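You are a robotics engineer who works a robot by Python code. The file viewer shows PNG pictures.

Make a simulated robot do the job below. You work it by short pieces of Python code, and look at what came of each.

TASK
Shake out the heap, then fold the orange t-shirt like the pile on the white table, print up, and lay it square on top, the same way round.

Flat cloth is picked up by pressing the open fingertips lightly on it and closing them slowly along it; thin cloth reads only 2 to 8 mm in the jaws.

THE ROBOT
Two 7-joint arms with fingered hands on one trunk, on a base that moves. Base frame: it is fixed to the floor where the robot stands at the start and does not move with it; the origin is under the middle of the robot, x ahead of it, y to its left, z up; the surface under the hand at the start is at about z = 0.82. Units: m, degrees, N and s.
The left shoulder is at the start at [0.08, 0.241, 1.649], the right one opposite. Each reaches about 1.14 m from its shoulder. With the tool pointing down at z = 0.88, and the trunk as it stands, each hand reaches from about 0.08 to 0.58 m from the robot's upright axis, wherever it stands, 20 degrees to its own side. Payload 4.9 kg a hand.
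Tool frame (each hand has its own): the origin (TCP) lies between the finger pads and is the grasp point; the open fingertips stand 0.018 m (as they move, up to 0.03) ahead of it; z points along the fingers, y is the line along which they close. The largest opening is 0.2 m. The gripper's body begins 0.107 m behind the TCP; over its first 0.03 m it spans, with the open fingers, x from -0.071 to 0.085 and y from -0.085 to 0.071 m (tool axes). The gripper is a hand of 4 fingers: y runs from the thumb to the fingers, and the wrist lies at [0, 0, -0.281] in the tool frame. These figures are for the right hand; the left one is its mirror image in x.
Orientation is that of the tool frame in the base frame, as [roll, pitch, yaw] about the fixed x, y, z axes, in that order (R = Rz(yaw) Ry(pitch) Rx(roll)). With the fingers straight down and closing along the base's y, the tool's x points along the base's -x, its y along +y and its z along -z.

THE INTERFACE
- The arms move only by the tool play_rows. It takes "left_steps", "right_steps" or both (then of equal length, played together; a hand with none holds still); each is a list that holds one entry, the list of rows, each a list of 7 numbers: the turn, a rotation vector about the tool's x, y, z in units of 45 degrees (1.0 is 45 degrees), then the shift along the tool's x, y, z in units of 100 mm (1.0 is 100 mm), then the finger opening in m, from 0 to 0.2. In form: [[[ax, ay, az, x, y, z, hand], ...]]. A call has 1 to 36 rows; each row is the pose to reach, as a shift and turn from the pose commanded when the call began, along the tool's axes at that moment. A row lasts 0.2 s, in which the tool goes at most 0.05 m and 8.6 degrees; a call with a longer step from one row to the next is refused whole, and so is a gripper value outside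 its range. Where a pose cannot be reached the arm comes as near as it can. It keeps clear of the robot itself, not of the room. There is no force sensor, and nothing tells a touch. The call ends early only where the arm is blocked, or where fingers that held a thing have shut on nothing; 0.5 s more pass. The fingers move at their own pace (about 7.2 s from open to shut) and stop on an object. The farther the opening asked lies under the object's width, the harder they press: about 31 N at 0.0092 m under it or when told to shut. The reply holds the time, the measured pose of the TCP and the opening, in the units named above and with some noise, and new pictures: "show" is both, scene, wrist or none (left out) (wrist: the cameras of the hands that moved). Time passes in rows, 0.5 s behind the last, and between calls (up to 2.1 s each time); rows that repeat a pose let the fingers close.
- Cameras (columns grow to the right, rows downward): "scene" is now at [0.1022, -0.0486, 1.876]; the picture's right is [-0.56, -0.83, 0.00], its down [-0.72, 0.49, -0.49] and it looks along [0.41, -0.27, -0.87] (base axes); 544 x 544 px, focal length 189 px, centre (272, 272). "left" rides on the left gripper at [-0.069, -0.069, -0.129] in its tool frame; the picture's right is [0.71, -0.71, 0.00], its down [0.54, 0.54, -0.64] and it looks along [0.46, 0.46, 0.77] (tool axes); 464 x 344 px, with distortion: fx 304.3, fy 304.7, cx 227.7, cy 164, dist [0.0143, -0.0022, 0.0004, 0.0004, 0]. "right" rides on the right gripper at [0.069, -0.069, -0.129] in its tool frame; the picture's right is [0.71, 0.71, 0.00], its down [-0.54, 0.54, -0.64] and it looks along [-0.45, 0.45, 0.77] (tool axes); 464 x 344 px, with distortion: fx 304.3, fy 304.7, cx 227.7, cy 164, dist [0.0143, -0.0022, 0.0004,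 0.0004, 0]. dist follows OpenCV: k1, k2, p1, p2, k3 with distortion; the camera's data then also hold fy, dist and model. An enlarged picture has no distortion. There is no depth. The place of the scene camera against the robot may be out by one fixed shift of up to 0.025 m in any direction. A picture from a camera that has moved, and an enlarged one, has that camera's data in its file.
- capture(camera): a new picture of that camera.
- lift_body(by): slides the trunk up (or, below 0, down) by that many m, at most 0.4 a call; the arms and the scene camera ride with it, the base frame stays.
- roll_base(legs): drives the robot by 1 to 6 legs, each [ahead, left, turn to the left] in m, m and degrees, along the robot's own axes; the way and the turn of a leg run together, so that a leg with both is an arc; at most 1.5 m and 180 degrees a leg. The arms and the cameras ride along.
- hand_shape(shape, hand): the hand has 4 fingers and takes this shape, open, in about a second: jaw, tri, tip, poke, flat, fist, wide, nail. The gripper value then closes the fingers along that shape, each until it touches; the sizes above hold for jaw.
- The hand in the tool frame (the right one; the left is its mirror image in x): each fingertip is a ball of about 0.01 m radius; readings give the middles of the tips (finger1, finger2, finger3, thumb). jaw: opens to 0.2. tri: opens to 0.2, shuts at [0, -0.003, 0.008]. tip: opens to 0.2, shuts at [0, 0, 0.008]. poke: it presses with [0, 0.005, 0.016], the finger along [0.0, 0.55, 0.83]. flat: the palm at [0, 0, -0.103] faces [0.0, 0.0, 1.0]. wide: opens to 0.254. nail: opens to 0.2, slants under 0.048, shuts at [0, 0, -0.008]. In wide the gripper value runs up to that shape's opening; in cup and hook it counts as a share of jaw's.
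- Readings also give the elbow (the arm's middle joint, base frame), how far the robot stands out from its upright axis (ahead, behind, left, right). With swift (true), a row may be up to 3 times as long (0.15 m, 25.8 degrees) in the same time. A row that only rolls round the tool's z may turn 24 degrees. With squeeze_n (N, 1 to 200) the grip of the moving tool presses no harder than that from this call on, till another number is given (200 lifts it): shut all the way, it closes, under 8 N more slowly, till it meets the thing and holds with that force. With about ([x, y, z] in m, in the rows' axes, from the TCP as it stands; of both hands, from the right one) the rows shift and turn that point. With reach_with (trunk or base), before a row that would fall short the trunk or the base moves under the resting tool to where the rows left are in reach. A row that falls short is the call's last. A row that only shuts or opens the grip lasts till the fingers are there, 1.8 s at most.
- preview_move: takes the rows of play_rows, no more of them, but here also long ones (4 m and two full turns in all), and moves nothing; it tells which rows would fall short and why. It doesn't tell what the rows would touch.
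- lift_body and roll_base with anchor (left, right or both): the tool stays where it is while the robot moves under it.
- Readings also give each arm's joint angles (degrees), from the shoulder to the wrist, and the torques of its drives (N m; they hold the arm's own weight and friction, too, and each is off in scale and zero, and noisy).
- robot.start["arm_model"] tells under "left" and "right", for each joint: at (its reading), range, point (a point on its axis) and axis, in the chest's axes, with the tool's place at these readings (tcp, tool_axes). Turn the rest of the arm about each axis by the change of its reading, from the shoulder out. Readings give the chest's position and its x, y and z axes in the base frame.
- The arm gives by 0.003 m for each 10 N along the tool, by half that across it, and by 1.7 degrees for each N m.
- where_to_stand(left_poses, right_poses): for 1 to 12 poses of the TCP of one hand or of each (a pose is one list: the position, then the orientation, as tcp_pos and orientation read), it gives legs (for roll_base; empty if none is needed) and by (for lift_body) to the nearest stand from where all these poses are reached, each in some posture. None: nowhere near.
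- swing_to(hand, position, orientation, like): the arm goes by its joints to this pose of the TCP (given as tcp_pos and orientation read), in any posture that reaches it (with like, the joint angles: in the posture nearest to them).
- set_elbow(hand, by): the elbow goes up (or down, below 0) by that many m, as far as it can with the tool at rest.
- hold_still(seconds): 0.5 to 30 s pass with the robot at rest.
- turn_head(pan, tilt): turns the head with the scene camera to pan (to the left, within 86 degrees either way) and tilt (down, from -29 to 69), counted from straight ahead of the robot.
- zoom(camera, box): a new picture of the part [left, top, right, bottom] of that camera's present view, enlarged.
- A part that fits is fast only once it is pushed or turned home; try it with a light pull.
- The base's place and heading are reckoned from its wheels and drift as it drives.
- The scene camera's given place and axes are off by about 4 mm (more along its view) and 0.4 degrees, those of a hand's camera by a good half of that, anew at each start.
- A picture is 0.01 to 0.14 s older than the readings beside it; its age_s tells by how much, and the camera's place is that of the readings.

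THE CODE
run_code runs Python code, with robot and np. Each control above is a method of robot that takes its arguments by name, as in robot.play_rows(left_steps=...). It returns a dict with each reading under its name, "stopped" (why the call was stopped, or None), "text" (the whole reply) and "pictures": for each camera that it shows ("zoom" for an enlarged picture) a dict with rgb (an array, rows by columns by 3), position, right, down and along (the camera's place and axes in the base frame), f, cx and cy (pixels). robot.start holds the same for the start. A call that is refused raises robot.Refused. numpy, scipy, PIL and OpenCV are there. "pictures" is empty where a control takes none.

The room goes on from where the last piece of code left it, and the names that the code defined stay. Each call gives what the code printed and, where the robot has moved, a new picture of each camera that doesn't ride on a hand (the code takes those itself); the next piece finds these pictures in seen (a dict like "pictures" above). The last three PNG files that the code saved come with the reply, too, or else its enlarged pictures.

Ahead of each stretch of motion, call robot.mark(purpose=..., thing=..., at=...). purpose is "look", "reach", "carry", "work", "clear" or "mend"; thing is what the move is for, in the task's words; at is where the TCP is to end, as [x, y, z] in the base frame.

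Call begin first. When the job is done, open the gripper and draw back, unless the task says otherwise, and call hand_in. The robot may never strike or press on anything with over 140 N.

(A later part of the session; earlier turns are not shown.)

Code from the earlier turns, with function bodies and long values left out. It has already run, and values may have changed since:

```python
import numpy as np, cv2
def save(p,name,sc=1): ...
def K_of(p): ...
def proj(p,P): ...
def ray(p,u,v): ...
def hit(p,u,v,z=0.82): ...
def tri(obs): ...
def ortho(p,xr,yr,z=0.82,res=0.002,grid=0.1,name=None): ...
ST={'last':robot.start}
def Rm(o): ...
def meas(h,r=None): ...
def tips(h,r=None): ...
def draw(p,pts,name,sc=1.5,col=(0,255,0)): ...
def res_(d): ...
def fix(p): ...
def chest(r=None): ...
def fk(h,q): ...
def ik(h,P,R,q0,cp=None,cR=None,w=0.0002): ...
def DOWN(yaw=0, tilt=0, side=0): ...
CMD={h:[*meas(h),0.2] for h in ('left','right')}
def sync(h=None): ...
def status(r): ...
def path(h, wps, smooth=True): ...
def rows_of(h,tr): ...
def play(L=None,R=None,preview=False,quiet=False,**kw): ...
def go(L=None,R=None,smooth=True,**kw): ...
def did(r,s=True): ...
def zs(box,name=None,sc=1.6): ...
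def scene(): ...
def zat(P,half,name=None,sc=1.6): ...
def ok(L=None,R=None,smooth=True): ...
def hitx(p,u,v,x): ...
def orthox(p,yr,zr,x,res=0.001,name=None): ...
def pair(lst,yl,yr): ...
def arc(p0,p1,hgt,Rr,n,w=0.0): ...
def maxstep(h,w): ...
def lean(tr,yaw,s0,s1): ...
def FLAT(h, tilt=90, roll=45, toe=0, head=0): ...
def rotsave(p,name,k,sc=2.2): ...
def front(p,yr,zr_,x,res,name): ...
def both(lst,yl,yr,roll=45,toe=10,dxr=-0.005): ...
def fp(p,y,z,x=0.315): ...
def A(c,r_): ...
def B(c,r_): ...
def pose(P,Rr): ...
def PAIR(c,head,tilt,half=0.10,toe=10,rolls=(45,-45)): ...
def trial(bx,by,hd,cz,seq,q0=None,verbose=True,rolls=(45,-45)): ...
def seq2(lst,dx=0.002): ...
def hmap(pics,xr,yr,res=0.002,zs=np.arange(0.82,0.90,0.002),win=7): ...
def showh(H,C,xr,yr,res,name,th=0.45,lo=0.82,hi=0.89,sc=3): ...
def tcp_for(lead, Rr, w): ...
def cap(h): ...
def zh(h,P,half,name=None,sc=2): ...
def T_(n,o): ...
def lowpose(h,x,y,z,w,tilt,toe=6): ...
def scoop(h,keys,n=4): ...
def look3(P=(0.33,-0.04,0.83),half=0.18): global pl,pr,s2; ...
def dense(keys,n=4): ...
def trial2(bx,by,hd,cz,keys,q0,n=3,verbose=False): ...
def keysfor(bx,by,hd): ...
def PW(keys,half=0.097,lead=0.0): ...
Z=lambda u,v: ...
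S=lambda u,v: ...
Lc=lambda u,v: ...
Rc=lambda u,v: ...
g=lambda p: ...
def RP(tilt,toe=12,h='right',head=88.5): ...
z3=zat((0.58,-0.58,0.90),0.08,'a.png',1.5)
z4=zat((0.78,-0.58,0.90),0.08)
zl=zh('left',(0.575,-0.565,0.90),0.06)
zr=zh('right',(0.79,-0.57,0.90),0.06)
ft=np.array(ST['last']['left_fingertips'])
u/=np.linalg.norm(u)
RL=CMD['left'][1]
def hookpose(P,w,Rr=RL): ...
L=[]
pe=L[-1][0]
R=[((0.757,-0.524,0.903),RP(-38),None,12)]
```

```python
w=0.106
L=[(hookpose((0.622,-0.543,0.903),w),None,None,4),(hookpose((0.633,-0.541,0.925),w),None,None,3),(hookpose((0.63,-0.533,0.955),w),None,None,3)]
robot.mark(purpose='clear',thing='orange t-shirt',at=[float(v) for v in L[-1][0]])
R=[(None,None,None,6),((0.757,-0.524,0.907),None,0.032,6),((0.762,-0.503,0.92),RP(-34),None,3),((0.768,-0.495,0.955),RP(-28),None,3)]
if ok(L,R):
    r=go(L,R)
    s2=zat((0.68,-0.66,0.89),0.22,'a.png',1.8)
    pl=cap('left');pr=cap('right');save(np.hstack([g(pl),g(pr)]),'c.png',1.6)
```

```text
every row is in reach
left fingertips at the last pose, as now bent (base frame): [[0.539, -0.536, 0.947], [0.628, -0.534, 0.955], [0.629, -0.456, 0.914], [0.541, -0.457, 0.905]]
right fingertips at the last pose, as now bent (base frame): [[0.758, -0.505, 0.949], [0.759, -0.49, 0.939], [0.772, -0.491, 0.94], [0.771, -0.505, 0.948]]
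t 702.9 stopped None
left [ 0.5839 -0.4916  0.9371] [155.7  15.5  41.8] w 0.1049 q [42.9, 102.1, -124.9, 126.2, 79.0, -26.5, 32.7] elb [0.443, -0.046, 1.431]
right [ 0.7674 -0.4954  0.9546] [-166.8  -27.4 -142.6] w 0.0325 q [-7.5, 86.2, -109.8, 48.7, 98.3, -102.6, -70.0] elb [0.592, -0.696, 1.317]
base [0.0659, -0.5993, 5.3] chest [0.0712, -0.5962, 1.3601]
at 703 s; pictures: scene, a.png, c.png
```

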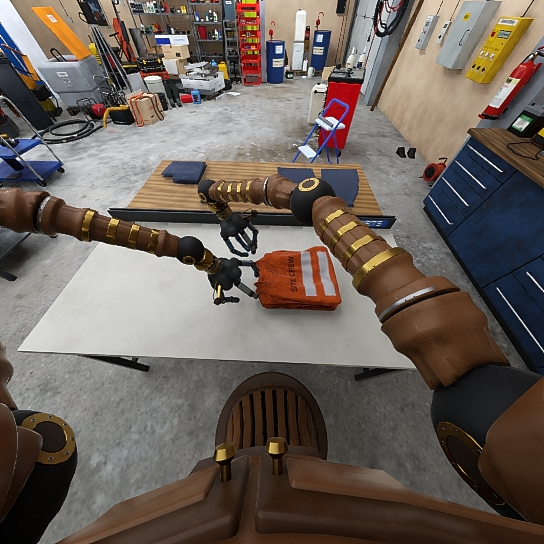

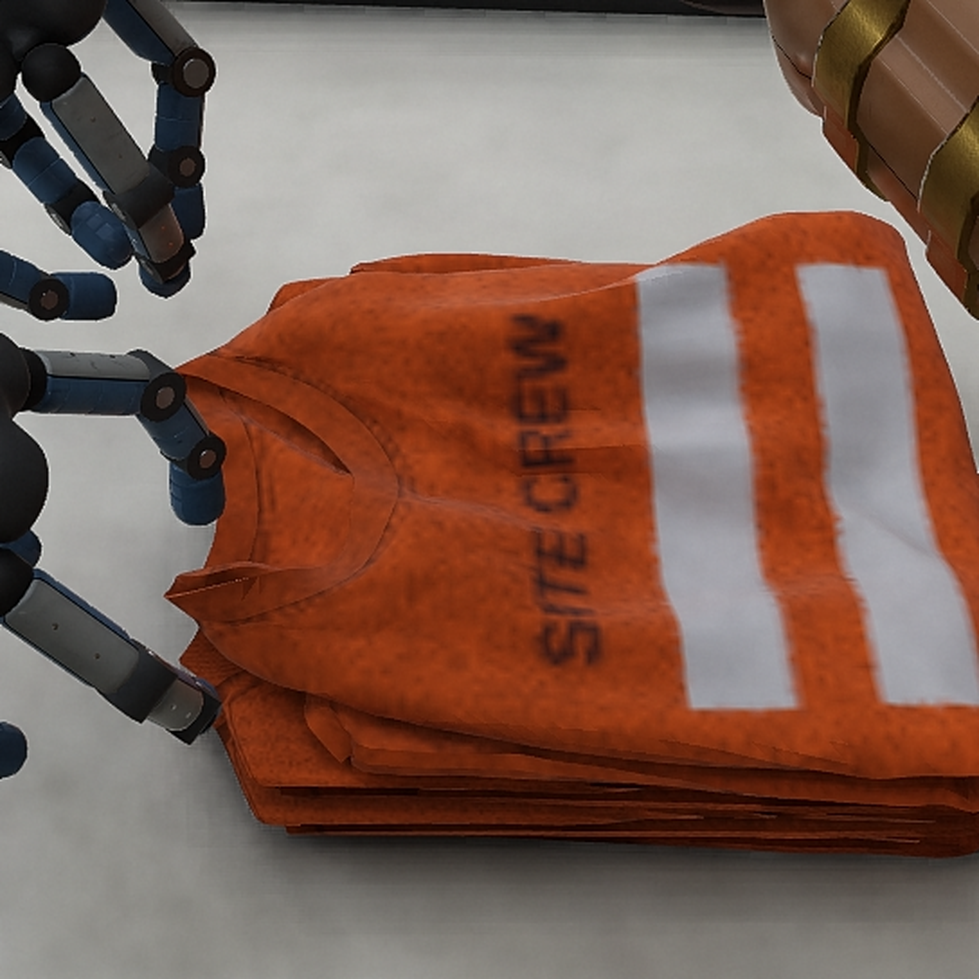

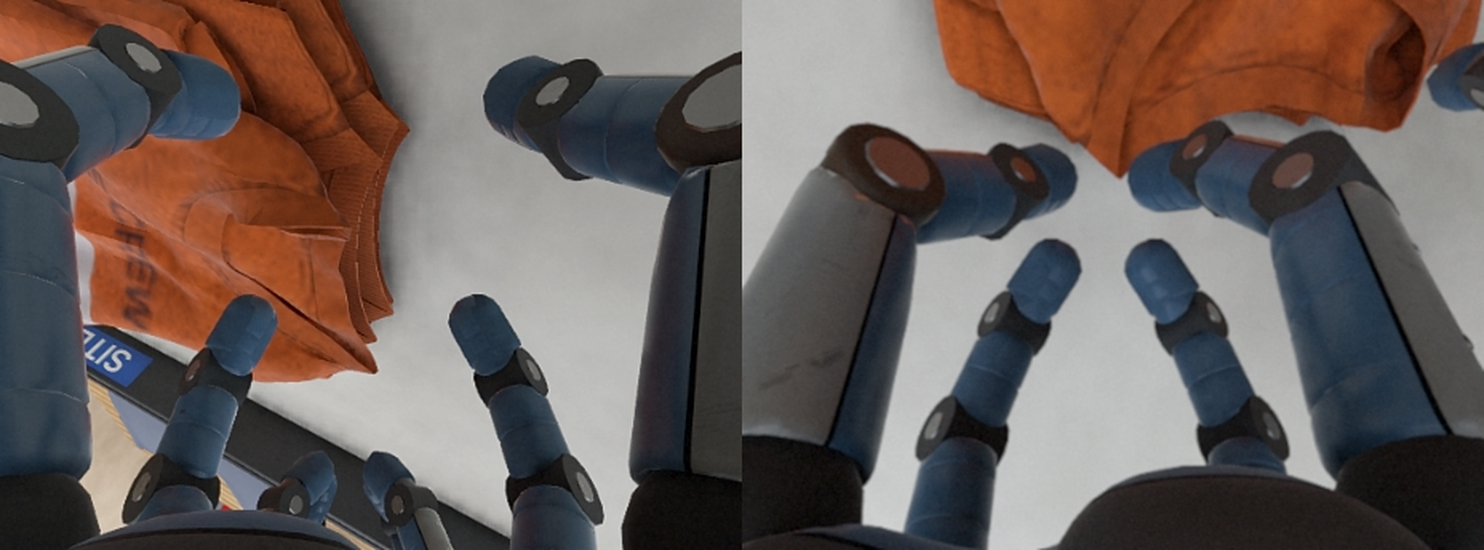

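```python
s2=zat((0.68,-0.71,0.89),0.25,'a.png',1.8)
ortho(s2,(0.48,0.90),(-0.95,-0.45),z=0.895,res=0.0006,grid=0.05,name='b.png')
z3=zat((0.79,-0.83,0.90),0.10,'c.png',1.6)
```

```text
at 703 s; pictures: a.png, b.png, c.png
```

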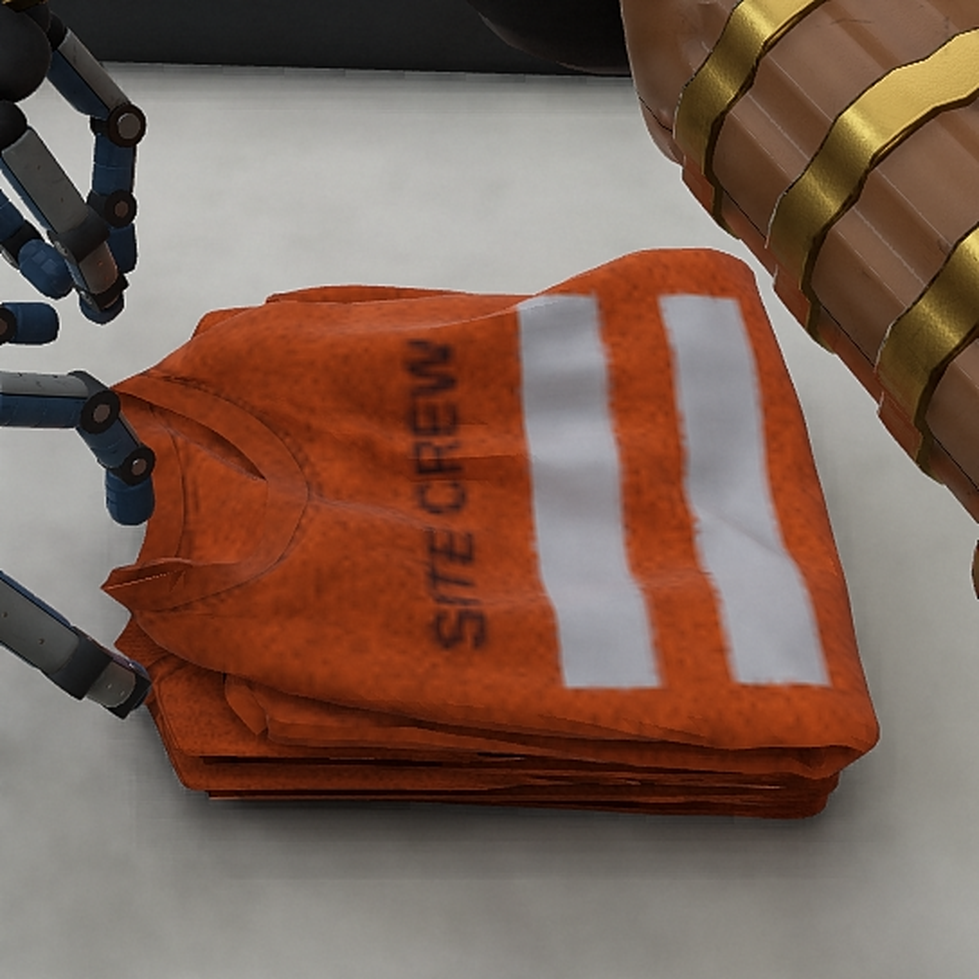

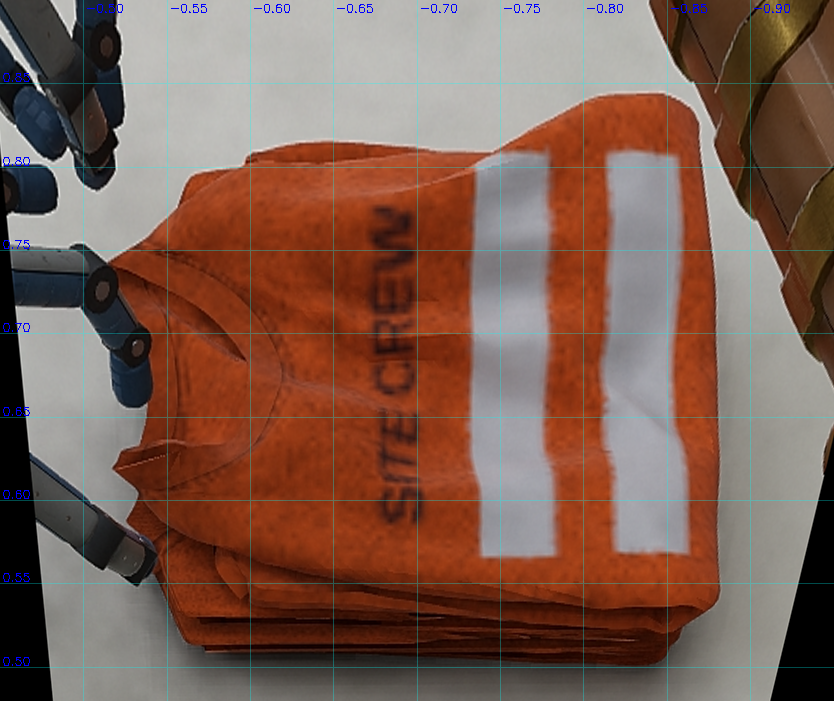

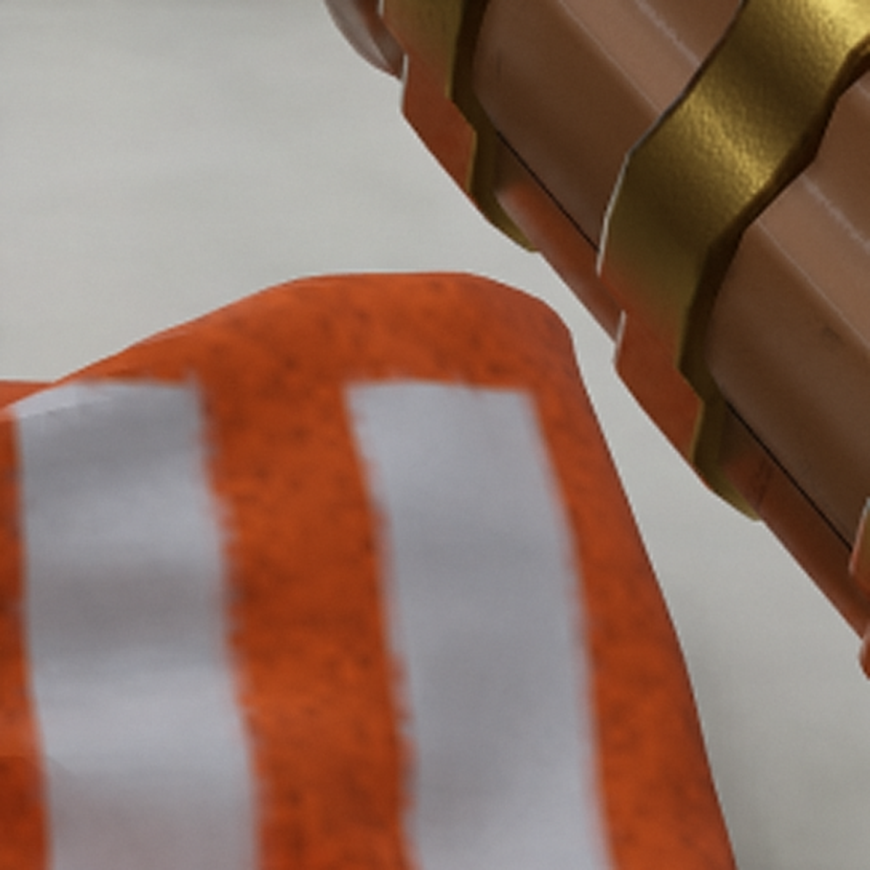

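```python
robot.mark(purpose='reach',thing='far fold corner of the orange t-shirt',at=[0.79,-0.82,0.985])
L=[((0.56,-0.45,0.98),RP(-20,6,'left',75),None,5),((0.54,-0.36,1.02),RP(-5,6,'left',45),None,7)]
R=[((0.775,-0.55,1.0),RP(-22,9),0.07,4),((0.79,-0.72,1.01),RP(-8,3),None,7),((0.795,-0.82,0.99),RP(0,0),None,5)]
if ok(L,R):
    r=go(L,R)
    s2=zat((0.68,-0.71,0.89),0.25,'a.png',1.8)
    pl=cap('left');pr=cap('right');save(g(pl),'b.png',2);save(g(pr),'c.png',2)
```

```text
every row is in reach
left fingertips at the last pose, as now bent (base frame): [[0.476, -0.362, 1.011], [0.539, -0.424, 1.021], [0.601, -0.361, 1.013], [0.539, -0.299, 1.004]]
right fingertips at the last pose, as now bent (base frame): [[0.775, -0.838, 0.982], [0.777, -0.802, 0.982], [0.812, -0.803, 0.982], [0.812, -0.839, 0.982]]
t 707.3 stopped None
left [ 0.5385 -0.3603  1.0203] [172.1  -0.4   0.3] w 0.1049 q [56.3, 108.3, -110.2, 133.9, 92.5, -55.4, -21.9] elb [0.361, 0.007, 1.488]
right [ 0.7935 -0.8202  0.9897] [-1.799e+02 -1.000e-01 -1.367e+02] w 0.0703 q [49.7, 92.2, -103.2, 97.8, 90.1, -76.6, -80.2] elb [0.513, -1.116, 1.369]
base [0.0659, -0.5993, 5.3] chest [0.0703, -0.5987, 1.3613]
at 707 s; pictures: scene, a.png, b.png, c.png
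```

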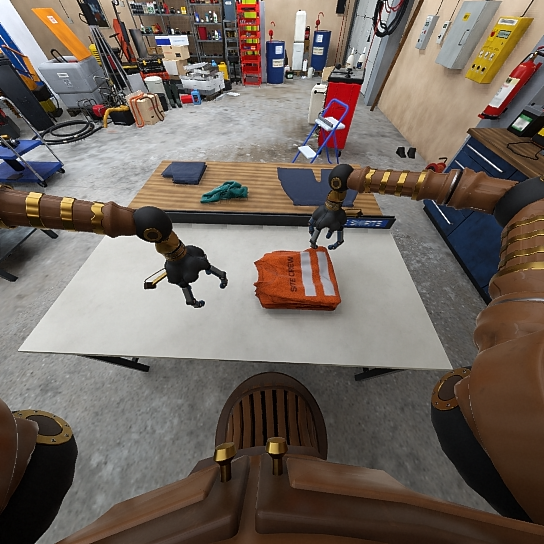

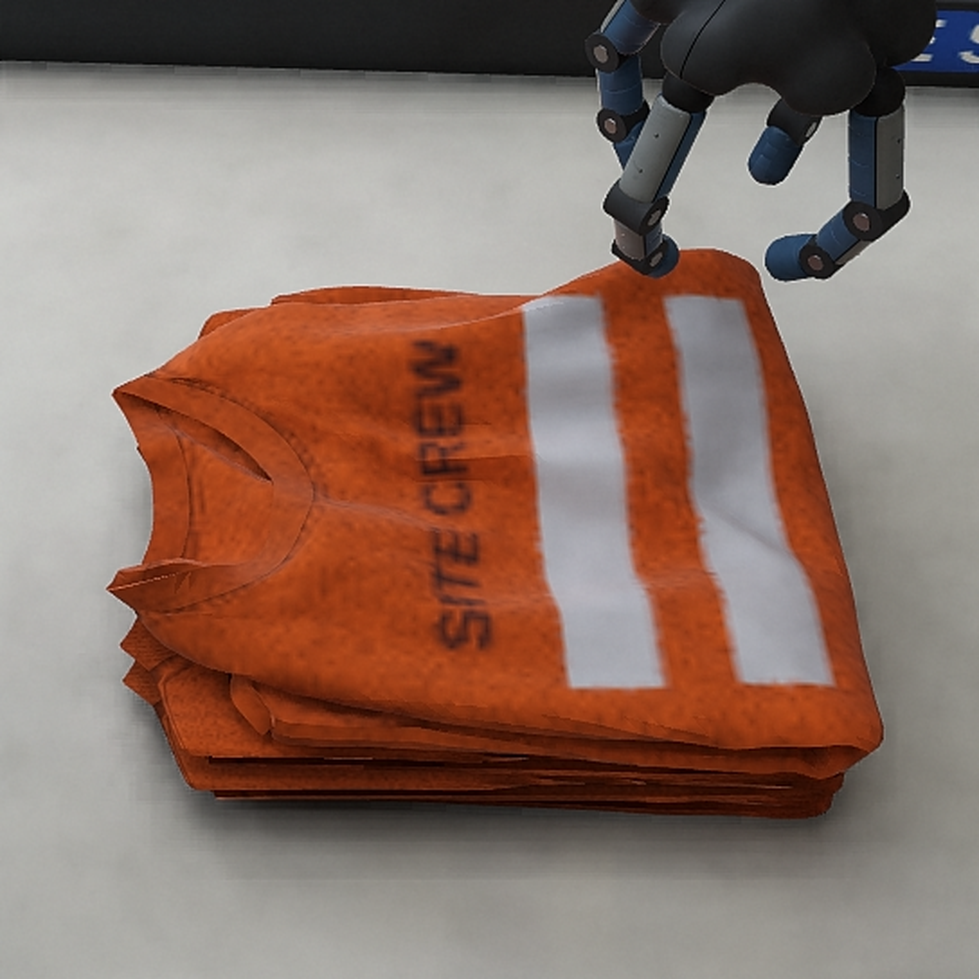

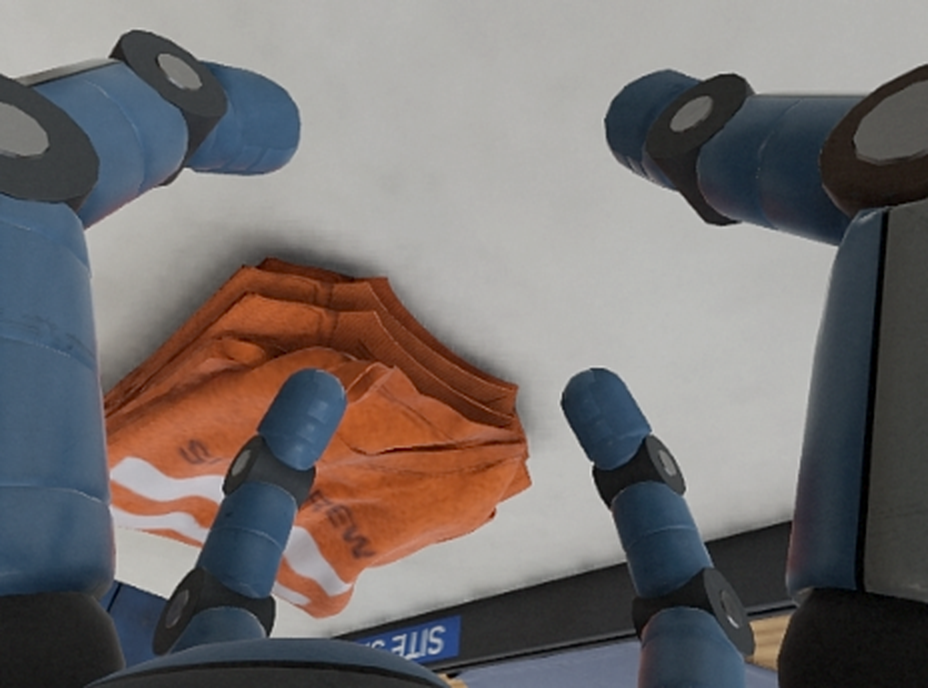

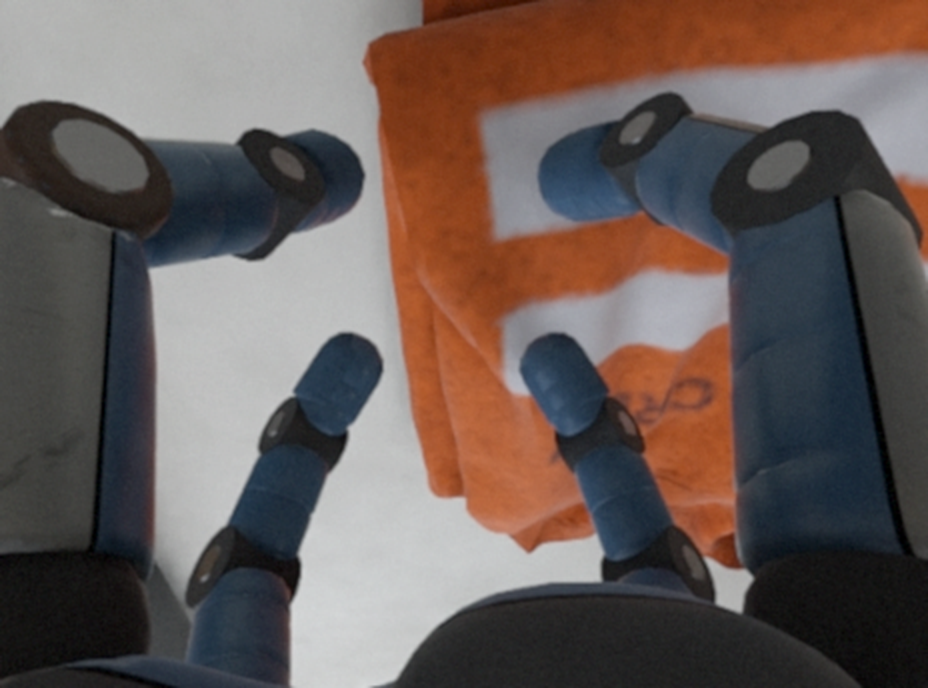

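```python
S=lambda u,v:(s2,u/1.8,v/1.8);Lc=lambda u,v:(pl,u/2,v/2);Rc=lambda u,v:(pr,u/2,v/2)
T_('stripe2 far a',[S(665,297),Rc(497,238)]);T_('stripe2 far b',[S(741,299),Rc(481,110)]);T_('stripe1 far b',[S(600,297),Rc(503,314)])
T_('corner',[S(757,268),Rc(372,42)])
T_('far tip',[S(112,390),Rc(529,551)]);T_('far tip',[S(112,390),Lc(528,453)]);T_('near tip',[S(107,590),Lc(392,368)])
T_('stripe1 near',[S(570,688),Lc(127,458)]);T_('S text',[S(465,650),Lc(195,443)]);T_('W text',[S(435,343),Lc(365,555)])
T_('pile sh',[S(190,757),Lc(245,295)])
zl=zh('left',(0.69,-0.68,0.89),0.17);zr=cap('right')
xr,yr=(0.50,0.86),(-0.92,-0.48)
H,C=hmap([s2,zl,zr],xr,yr,res=0.001,zs=np.arange(0.86,0.95,0.002),win=13);showh(H,C,xr,yr,0.001,'a.png',lo=0.86,hi=0.95,sc=2)
save(g(zl),'b.png',2)
```

```text
stripe2 far a [ 0.7783 -0.8033  0.9304] [0.0012 0.0012]
stripe2 far b [ 0.784  -0.8461  0.922 ] [0.0009 0.0009]
stripe1 far b [ 0.7759 -0.7692  0.9321] [0.0005 0.0005]
corner [ 0.8189 -0.8637  0.9076] [0.0008 0.0008]
far tip [ 0.7492 -0.5119  0.8845] [0.0003 0.0003]
far tip [ 0.743  -0.5122  0.9002] [0.0046 0.0046]
near tip [ 0.6217 -0.518   0.8995] [0.0054 0.0054]
stripe1 near [ 0.5563 -0.7348  0.9171] [0.002 0.002]
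S text [ 0.5827 -0.6895  0.9071] [0.0033 0.0033]
W text [ 0.7441 -0.6812  0.9336] [0.0011 0.0011]
pile sh [ 0.5384 -0.5607  0.8784] [0.0011 0.0011]
at 707 s; pictures: a.png, b.png
```

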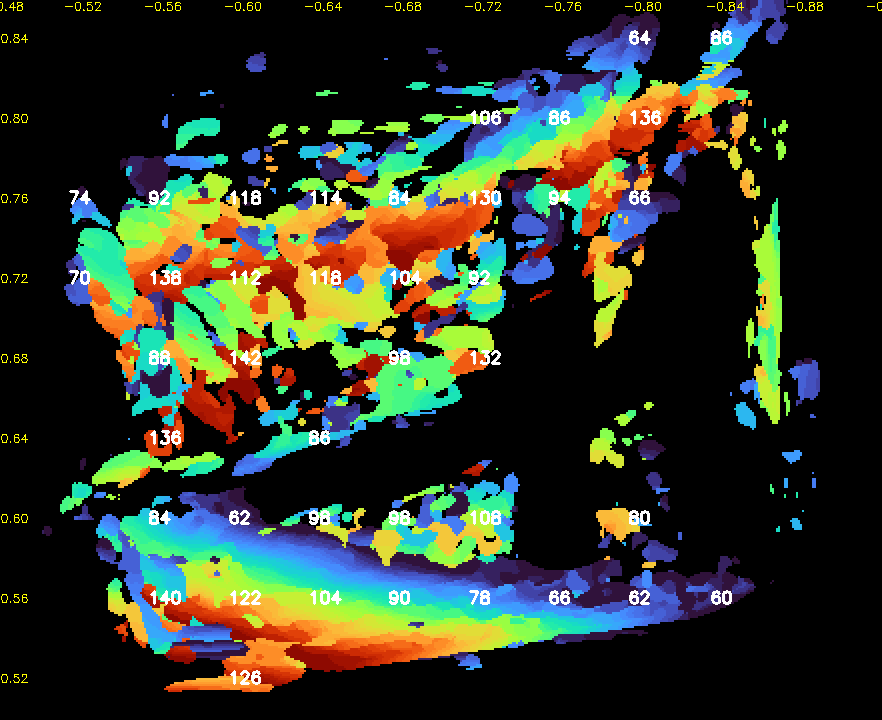

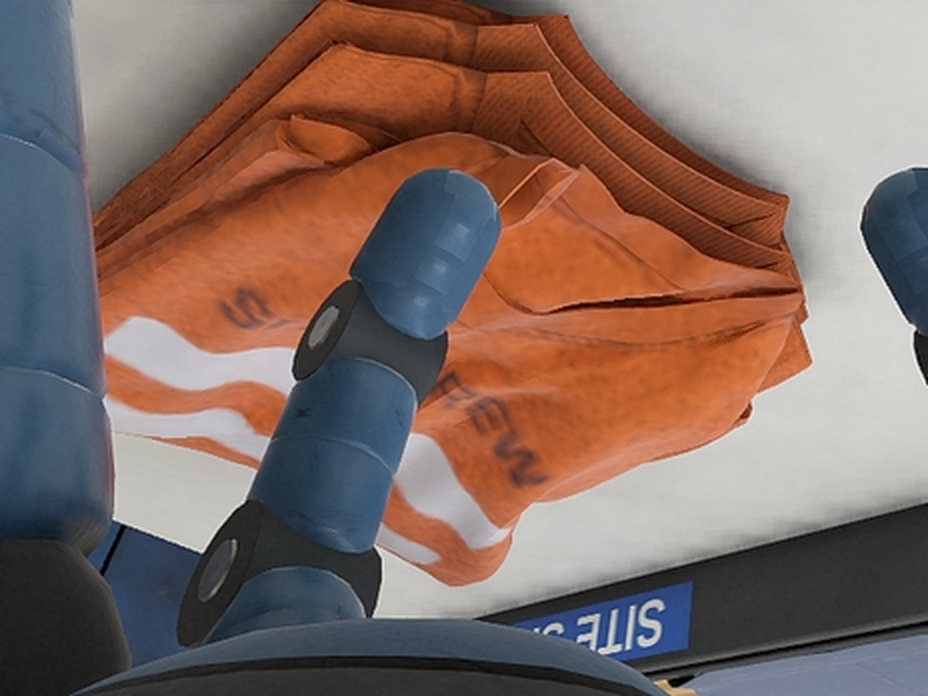

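```python
Rp=RP(0,0,'right',103)
R=[((0.816,-0.742,0.975),Rp,0.12,9),((0.818,-0.74,0.945),None,None,3),((0.828,-0.738,0.918),None,None,4),((0.837,-0.736,0.906),None,None,3)]
robot.mark(purpose='work',thing='far side of the orange t-shirt',at=[0.837,-0.736,0.906])
if ok(None,R):
    r=go(None,R)
    print(np.round(tips('right'),3).tolist(),r['right_joint torques'])
    s2=zat((0.68,-0.71,0.89),0.25,'a.png',1.8)
    pl=cap('left');pr=cap('right');zl=zh('left',(0.69,-0.68,0.89),0.17);save(g(zl),'b.png',2);save(g(pr),'c.png',2)
```

```text
every row is in reach
right fingertips at the last pose, as now bent (base frame): [[0.813, -0.773, 0.898], [0.799, -0.713, 0.898], [0.86, -0.699, 0.898], [0.874, -0.759, 0.898]]
t 711.6 stopped None
left [ 0.5385 -0.3598  1.0206] [172.1  -0.4   0.3] w 0.1049 q [56.4, 108.4, -110.0, 133.9, 92.8, -55.5, -22.0] elb [0.36, 0.007, 1.488]
right [ 0.8356 -0.7353  0.9077] [ 179.8   -0.2 -121.8] w 0.12 q [36.8, 85.3, -106.2, 84.3, 86.8, -73.5, -94.3] elb [0.566, -1.031, 1.312]
base [0.0659, -0.5993, 5.3] chest [0.0701, -0.5981, 1.3597]
[[0.797, -0.794, 0.901], [0.775, -0.699, 0.9], [0.872, -0.677, 0.899], [0.894, -0.771, 0.899]] [-0.58, 33.66, 14.84, -0.19, -0.68, 0.15, -0.3]
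at 712 s; pictures: scene, a.png, b.png, c.png
```

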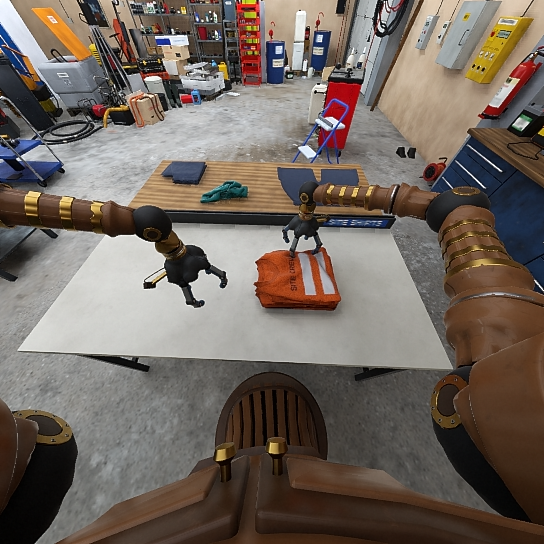

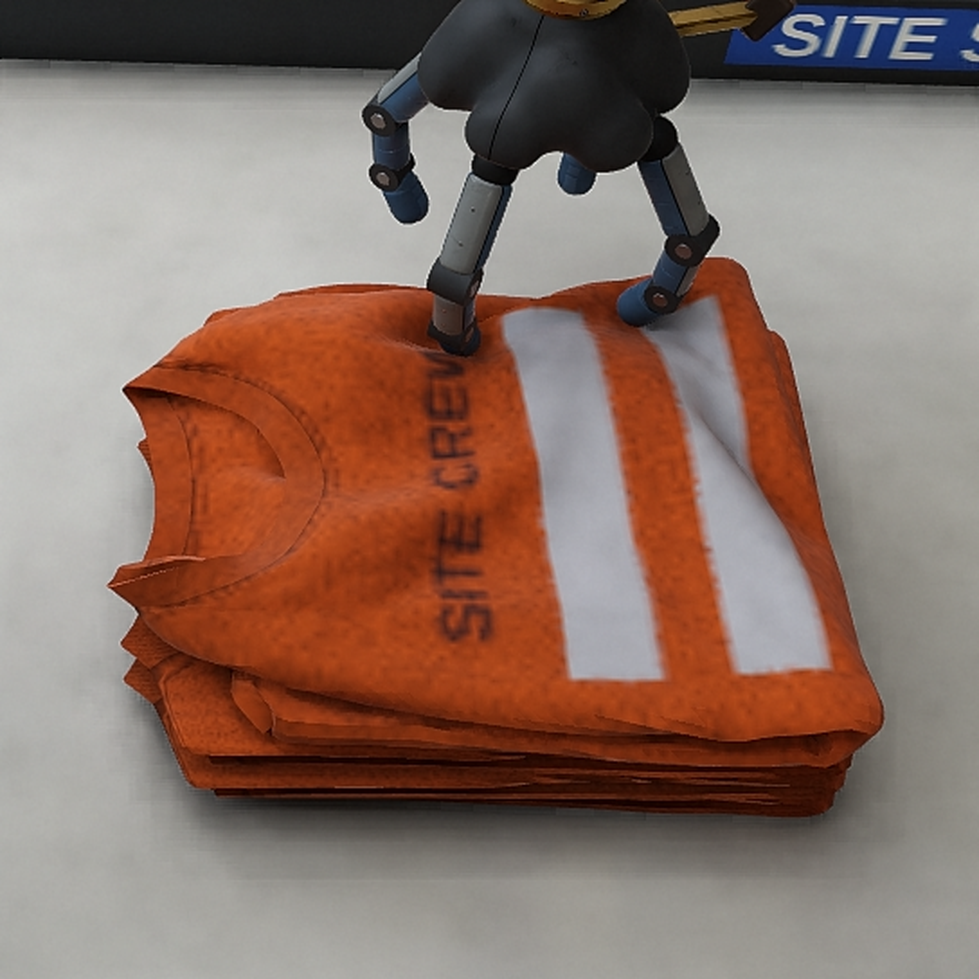

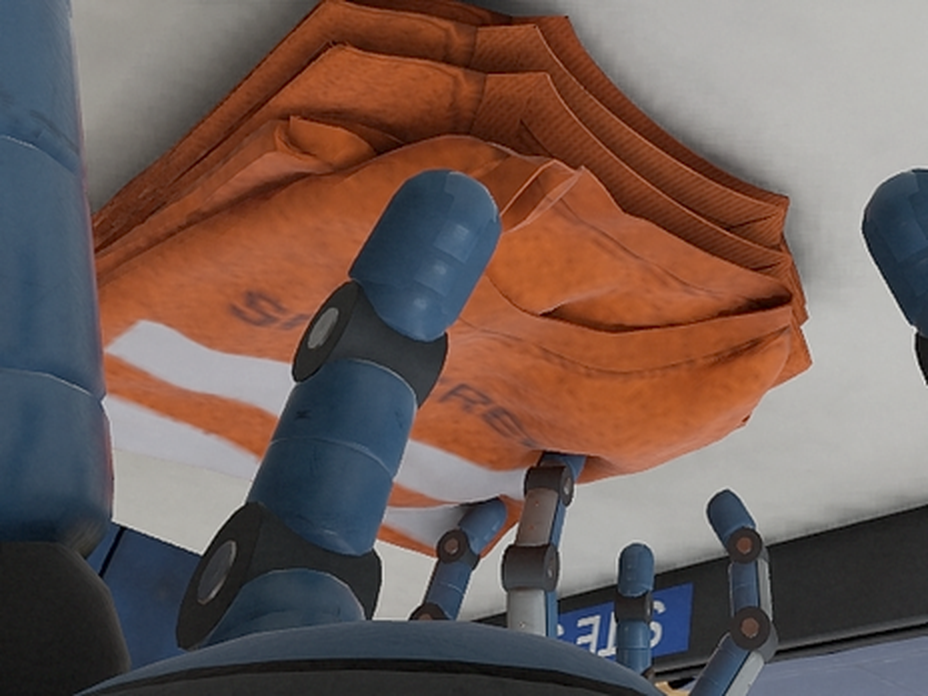

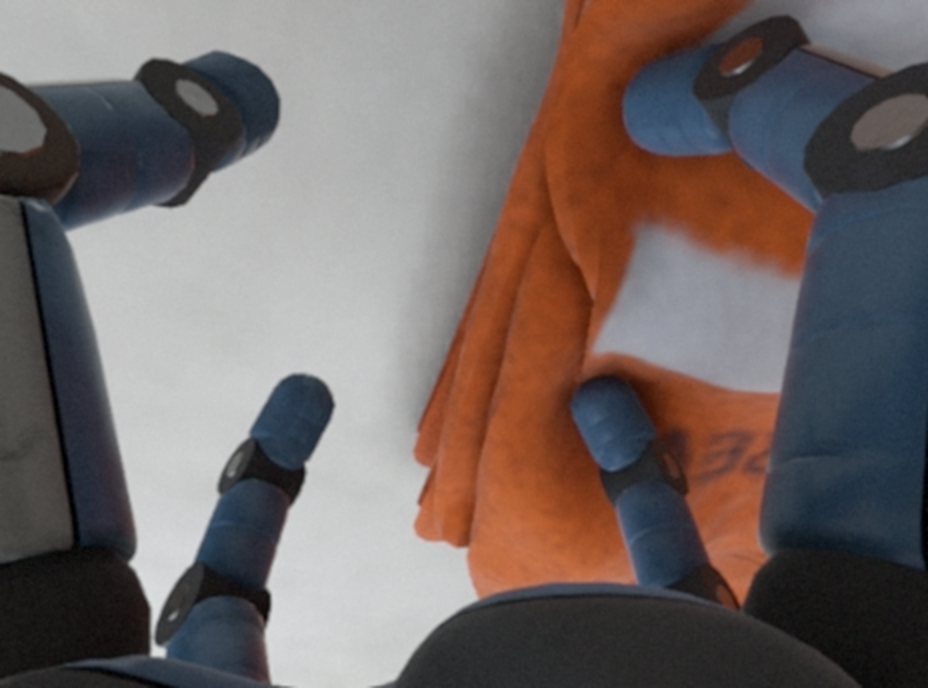

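```python
robot.mark(purpose='clear',thing='orange t-shirt',at=[0.835,-0.78,1.01])
R=[((0.837,-0.738,0.95),None,None,4),((0.835,-0.78,1.01),RP(0,0,'right',95),None,4)]
if ok(None,R):
    r=go(None,R)
    s2=zat((0.68,-0.71,0.89),0.25,'a.png',1.8)
    pl=cap('left');pr=cap('right');zl=zh('left',(0.69,-0.68,0.89),0.17);save(g(zl),'b.png',2);save(g(pr),'c.png',2)
```

```text
every row is in reach
right fingertips at the last pose, as now bent (base frame): [[0.789, -0.834, 1.002], [0.78, -0.736, 1.002], [0.878, -0.727, 1.002], [0.887, -0.825, 1.002]]
t 714.0 stopped None
left [ 0.5384 -0.3603  1.0208] [172.1  -0.4   0.3] w 0.1049 q [56.3, 108.4, -110.1, 133.9, 92.6, -55.5, -22.0] elb [0.36, 0.007, 1.488]
right [ 0.8335 -0.7801  1.0105] [-1.798e+02  1.000e-01 -1.300e+02] w 0.1195 q [43.1, 92.3, -100.9, 90.2, 91.9, -78.8, -88.1] elb [0.544, -1.074, 1.371]
base [0.0659, -0.5993, 5.3] chest [0.0702, -0.5989, 1.3606]
at 714 s; pictures: scene, a.png, b.png, c.png
```

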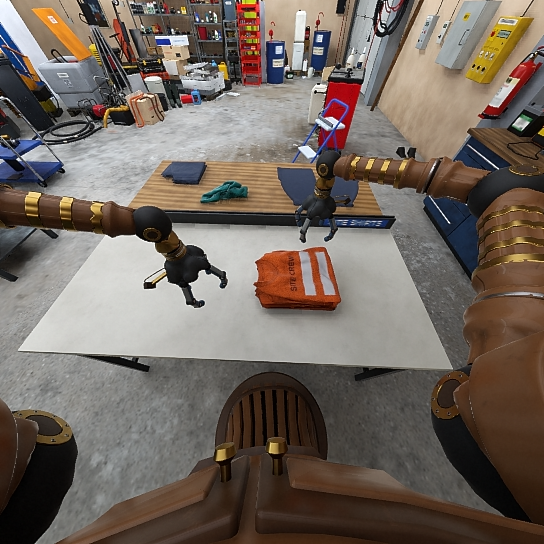

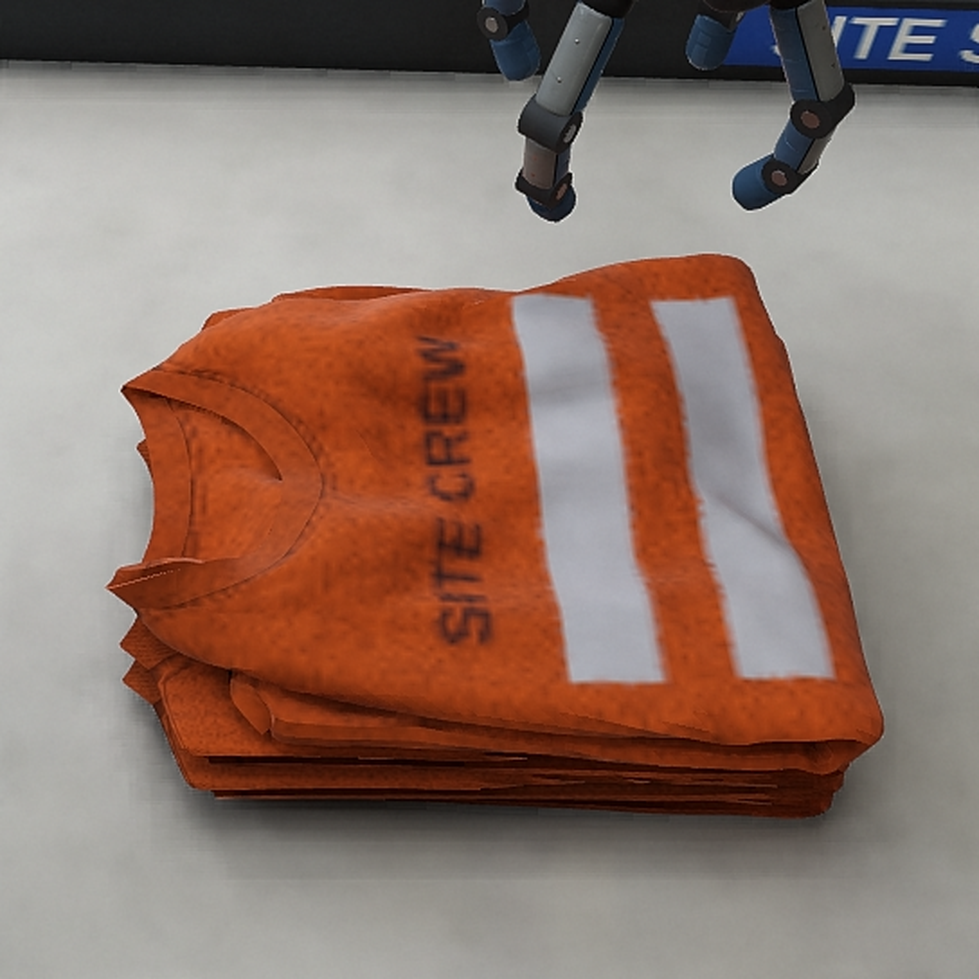

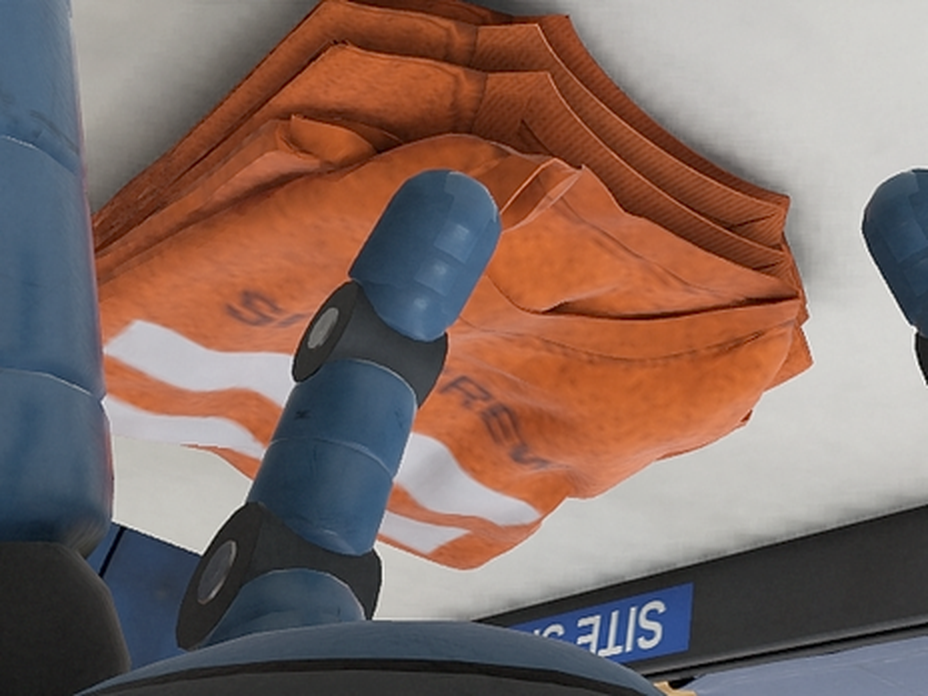

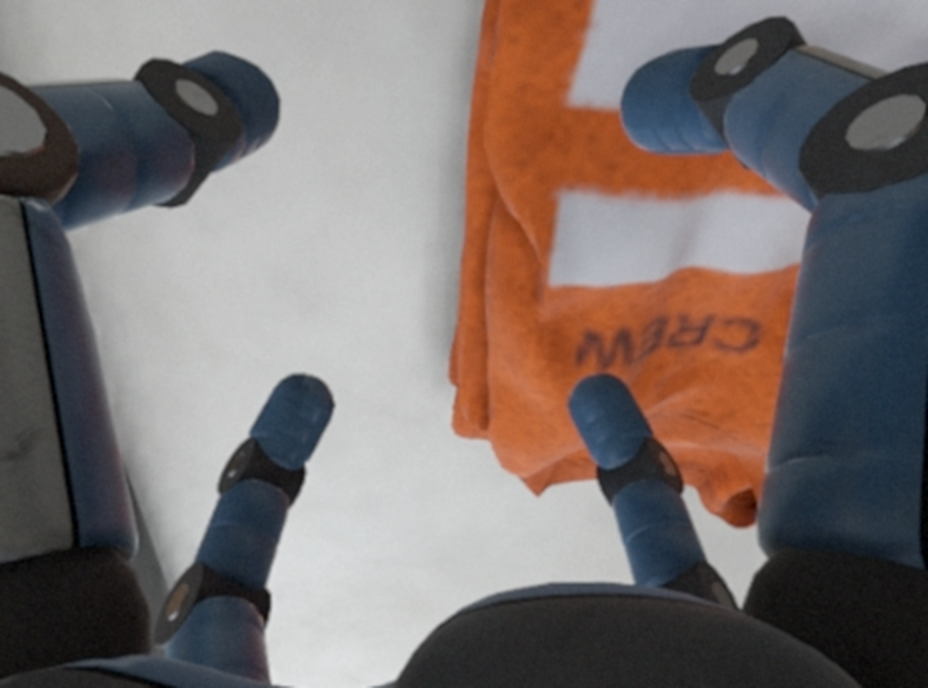

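```python
S=lambda u,v:(s2,u/1.8,v/1.8);Lz=lambda u,v:(zl,u/2,v/2);Rc=lambda u,v:(pr,u/2,v/2)
T_('stripe2 far a',[S(654,302),Rc(567,106)]);T_('stripe1 far b',[S(591,299),Rc(558,191)]);T_('stripe1 far a',[S(512,295),Rc(549,286)])
T_('W',[S(420,340),Rc(577,367)]);T_('C',[S(465,500),Rc(757,325)]);T_('far tip',[S(122,389),Rc(538,494)]);T_('neckline',[S(322,485),Rc(715,415)])
T_('L stripe1 far a',[S(512,295),Lz(541,515)]);T_('L stripe1 near a',[S(571,683),Lz(135,320)]);T_('L pile tip',[S(121,645),Lz(546,72)]);T_('L near tip',[S(107,588),Lz(583,167)])
ortho(s2,(0.48,0.90),(-0.95,-0.45),z=0.90,res=0.0006,grid=0.05,name='a.png')
zr=zh('right',(0.76,-0.66,0.90),0.12);save(g(zr),'c.png',2)
H,C=hmap([s2,zl,zr],xr,yr,res=0.001,zs=np.arange(0.86,0.95,0.002),win=15);showh(H,C,xr,yr,0.001,'b.png',lo=0.86,hi=0.95,sc=2)
```

```text
stripe2 far a [ 0.7919 -0.8011  0.9107] [0.0028 0.0028]
stripe1 far b [ 0.7897 -0.7674  0.9148] [0.0017 0.0017]
stripe1 far a [ 0.7864 -0.7245  0.9213] [0.0011 0.0011]
W [ 0.7609 -0.6739  0.916 ] [0.0026 0.0026]
C [ 0.6703 -0.6942  0.8983] [0.0016 0.0016]
far tip [ 0.7511 -0.5167  0.8832] [0.0004 0.0004]
neckline [ 0.672  -0.6258  0.9031] [0.0033 0.0033]
L stripe1 far a [ 0.7834 -0.7243  0.9258] [0.0015 0.0015]
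L stripe1 near a [ 0.5582 -0.7353  0.917 ] [0.0018 0.0018]
L pile tip [ 0.6061 -0.5233  0.8634] [0.0013 0.0013]
L near tip [ 0.6239 -0.5177  0.8976] [0.0058 0.0058]
at 714 s; pictures: a.png, c.png, b.png
```

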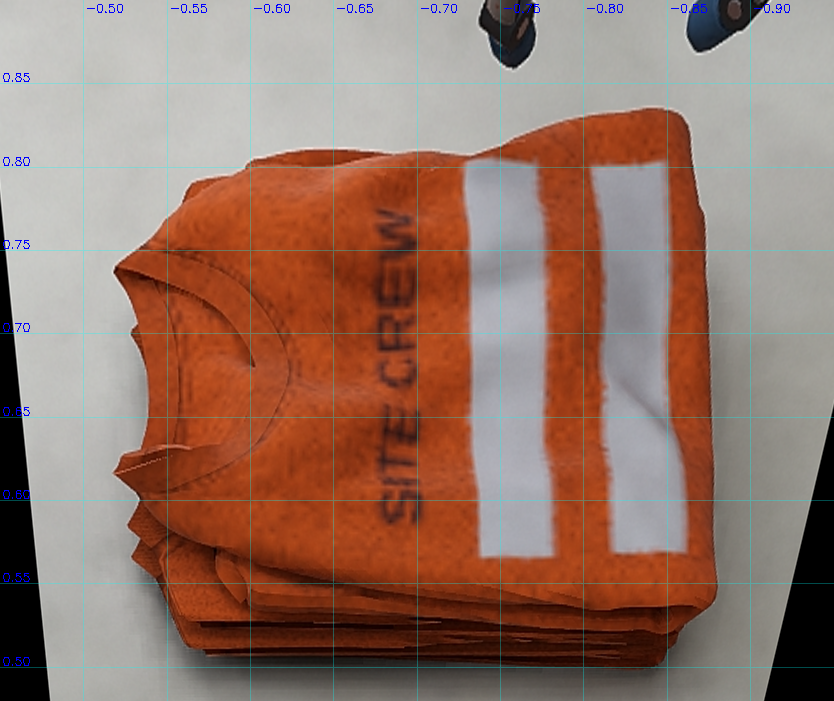

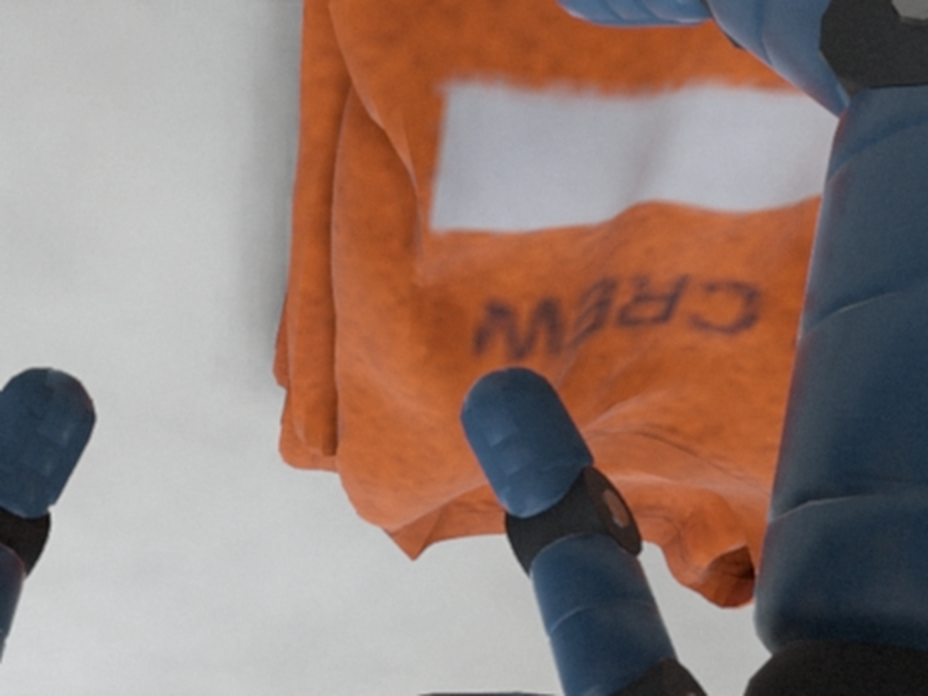

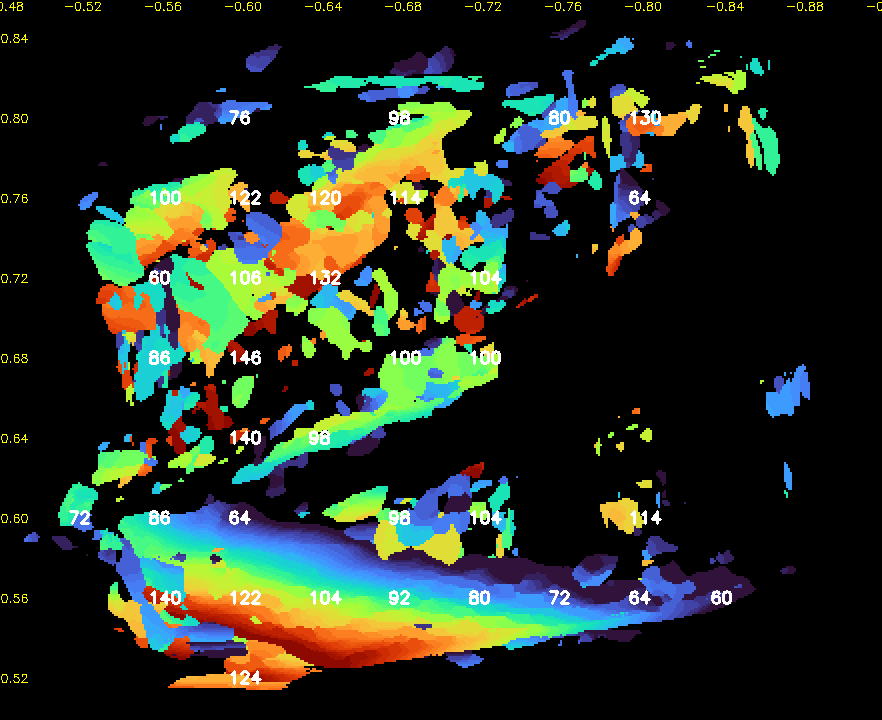

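```python
RLp=RP(0,0,'left',88.5);RRp=RP(0,0,'right',92)
L=[((0.55,-0.53,1.0),RP(-2,2,'left',75),0.10,7),((0.553,-0.607,0.965),RLp,None,6),((0.553,-0.608,0.932),None,None,3),((0.545,-0.608,0.915),None,None,3),((0.538,-0.608,0.906),None,None,3)]
R=[((0.80,-0.69,1.005),RRp,0.05,7),((0.768,-0.632,0.975),None,None,6),((0.768,-0.63,0.945),None,None,3),((0.777,-0.63,0.922),None,None,3),((0.785,-0.63,0.910),None,None,3)]
robot.mark(purpose='work',thing='shoulders of the orange t-shirt',at=[0.785,-0.63,0.91])
if ok(L,R):
    r=go(L,R)
    print(np.round(tips('left'),3).tolist(),np.round(tips('right'),3).tolist())
    s2=zat((0.68,-0.69,0.89),0.25,'a.png',1.8)
    pl=cap('left');pr=cap('right');save(np.hstack([g(pl),g(pr)]),'c.png',1.6)
```

```text
every row is in reach
left fingertips at the last pose, as now bent (base frame): [[0.491, -0.651, 0.898], [0.58, -0.654, 0.898], [0.582, -0.565, 0.898], [0.494, -0.562, 0.898]]
right fingertips at the last pose, as now bent (base frame): [[0.737, -0.68, 0.902], [0.733, -0.582, 0.902], [0.831, -0.58, 0.902], [0.835, -0.677, 0.902]]
t 718.9 stopped None
left [ 0.5379 -0.6089  0.9067] [179.9   0.   43.7] w 0.1005 q [13.1, 96.2, -118.6, 118.4, 81.0, -61.9, 54.4] elb [0.557, -0.246, 1.39]
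right [ 0.7834 -0.6306  0.911 ] [ 1.796e+02 -1.000e-01 -1.330e+02] w 0.0499 q [29.6, 85.8, -106.7, 90.2, 85.7, -73.2, -69.9] elb [0.588, -0.979, 1.317]
base [0.0659, -0.5993, 5.3] chest [0.071, -0.5995, 1.3608]
[[0.495, -0.65, 0.898], [0.581, -0.653, 0.899], [0.581, -0.568, 0.899], [0.496, -0.566, 0.899]] [[0.758, -0.655, 0.903], [0.757, -0.607, 0.903], [0.807, -0.605, 0.902], [0.809, -0.654, 0.903]]
at 719 s; pictures: scene, a.png, c.png
```

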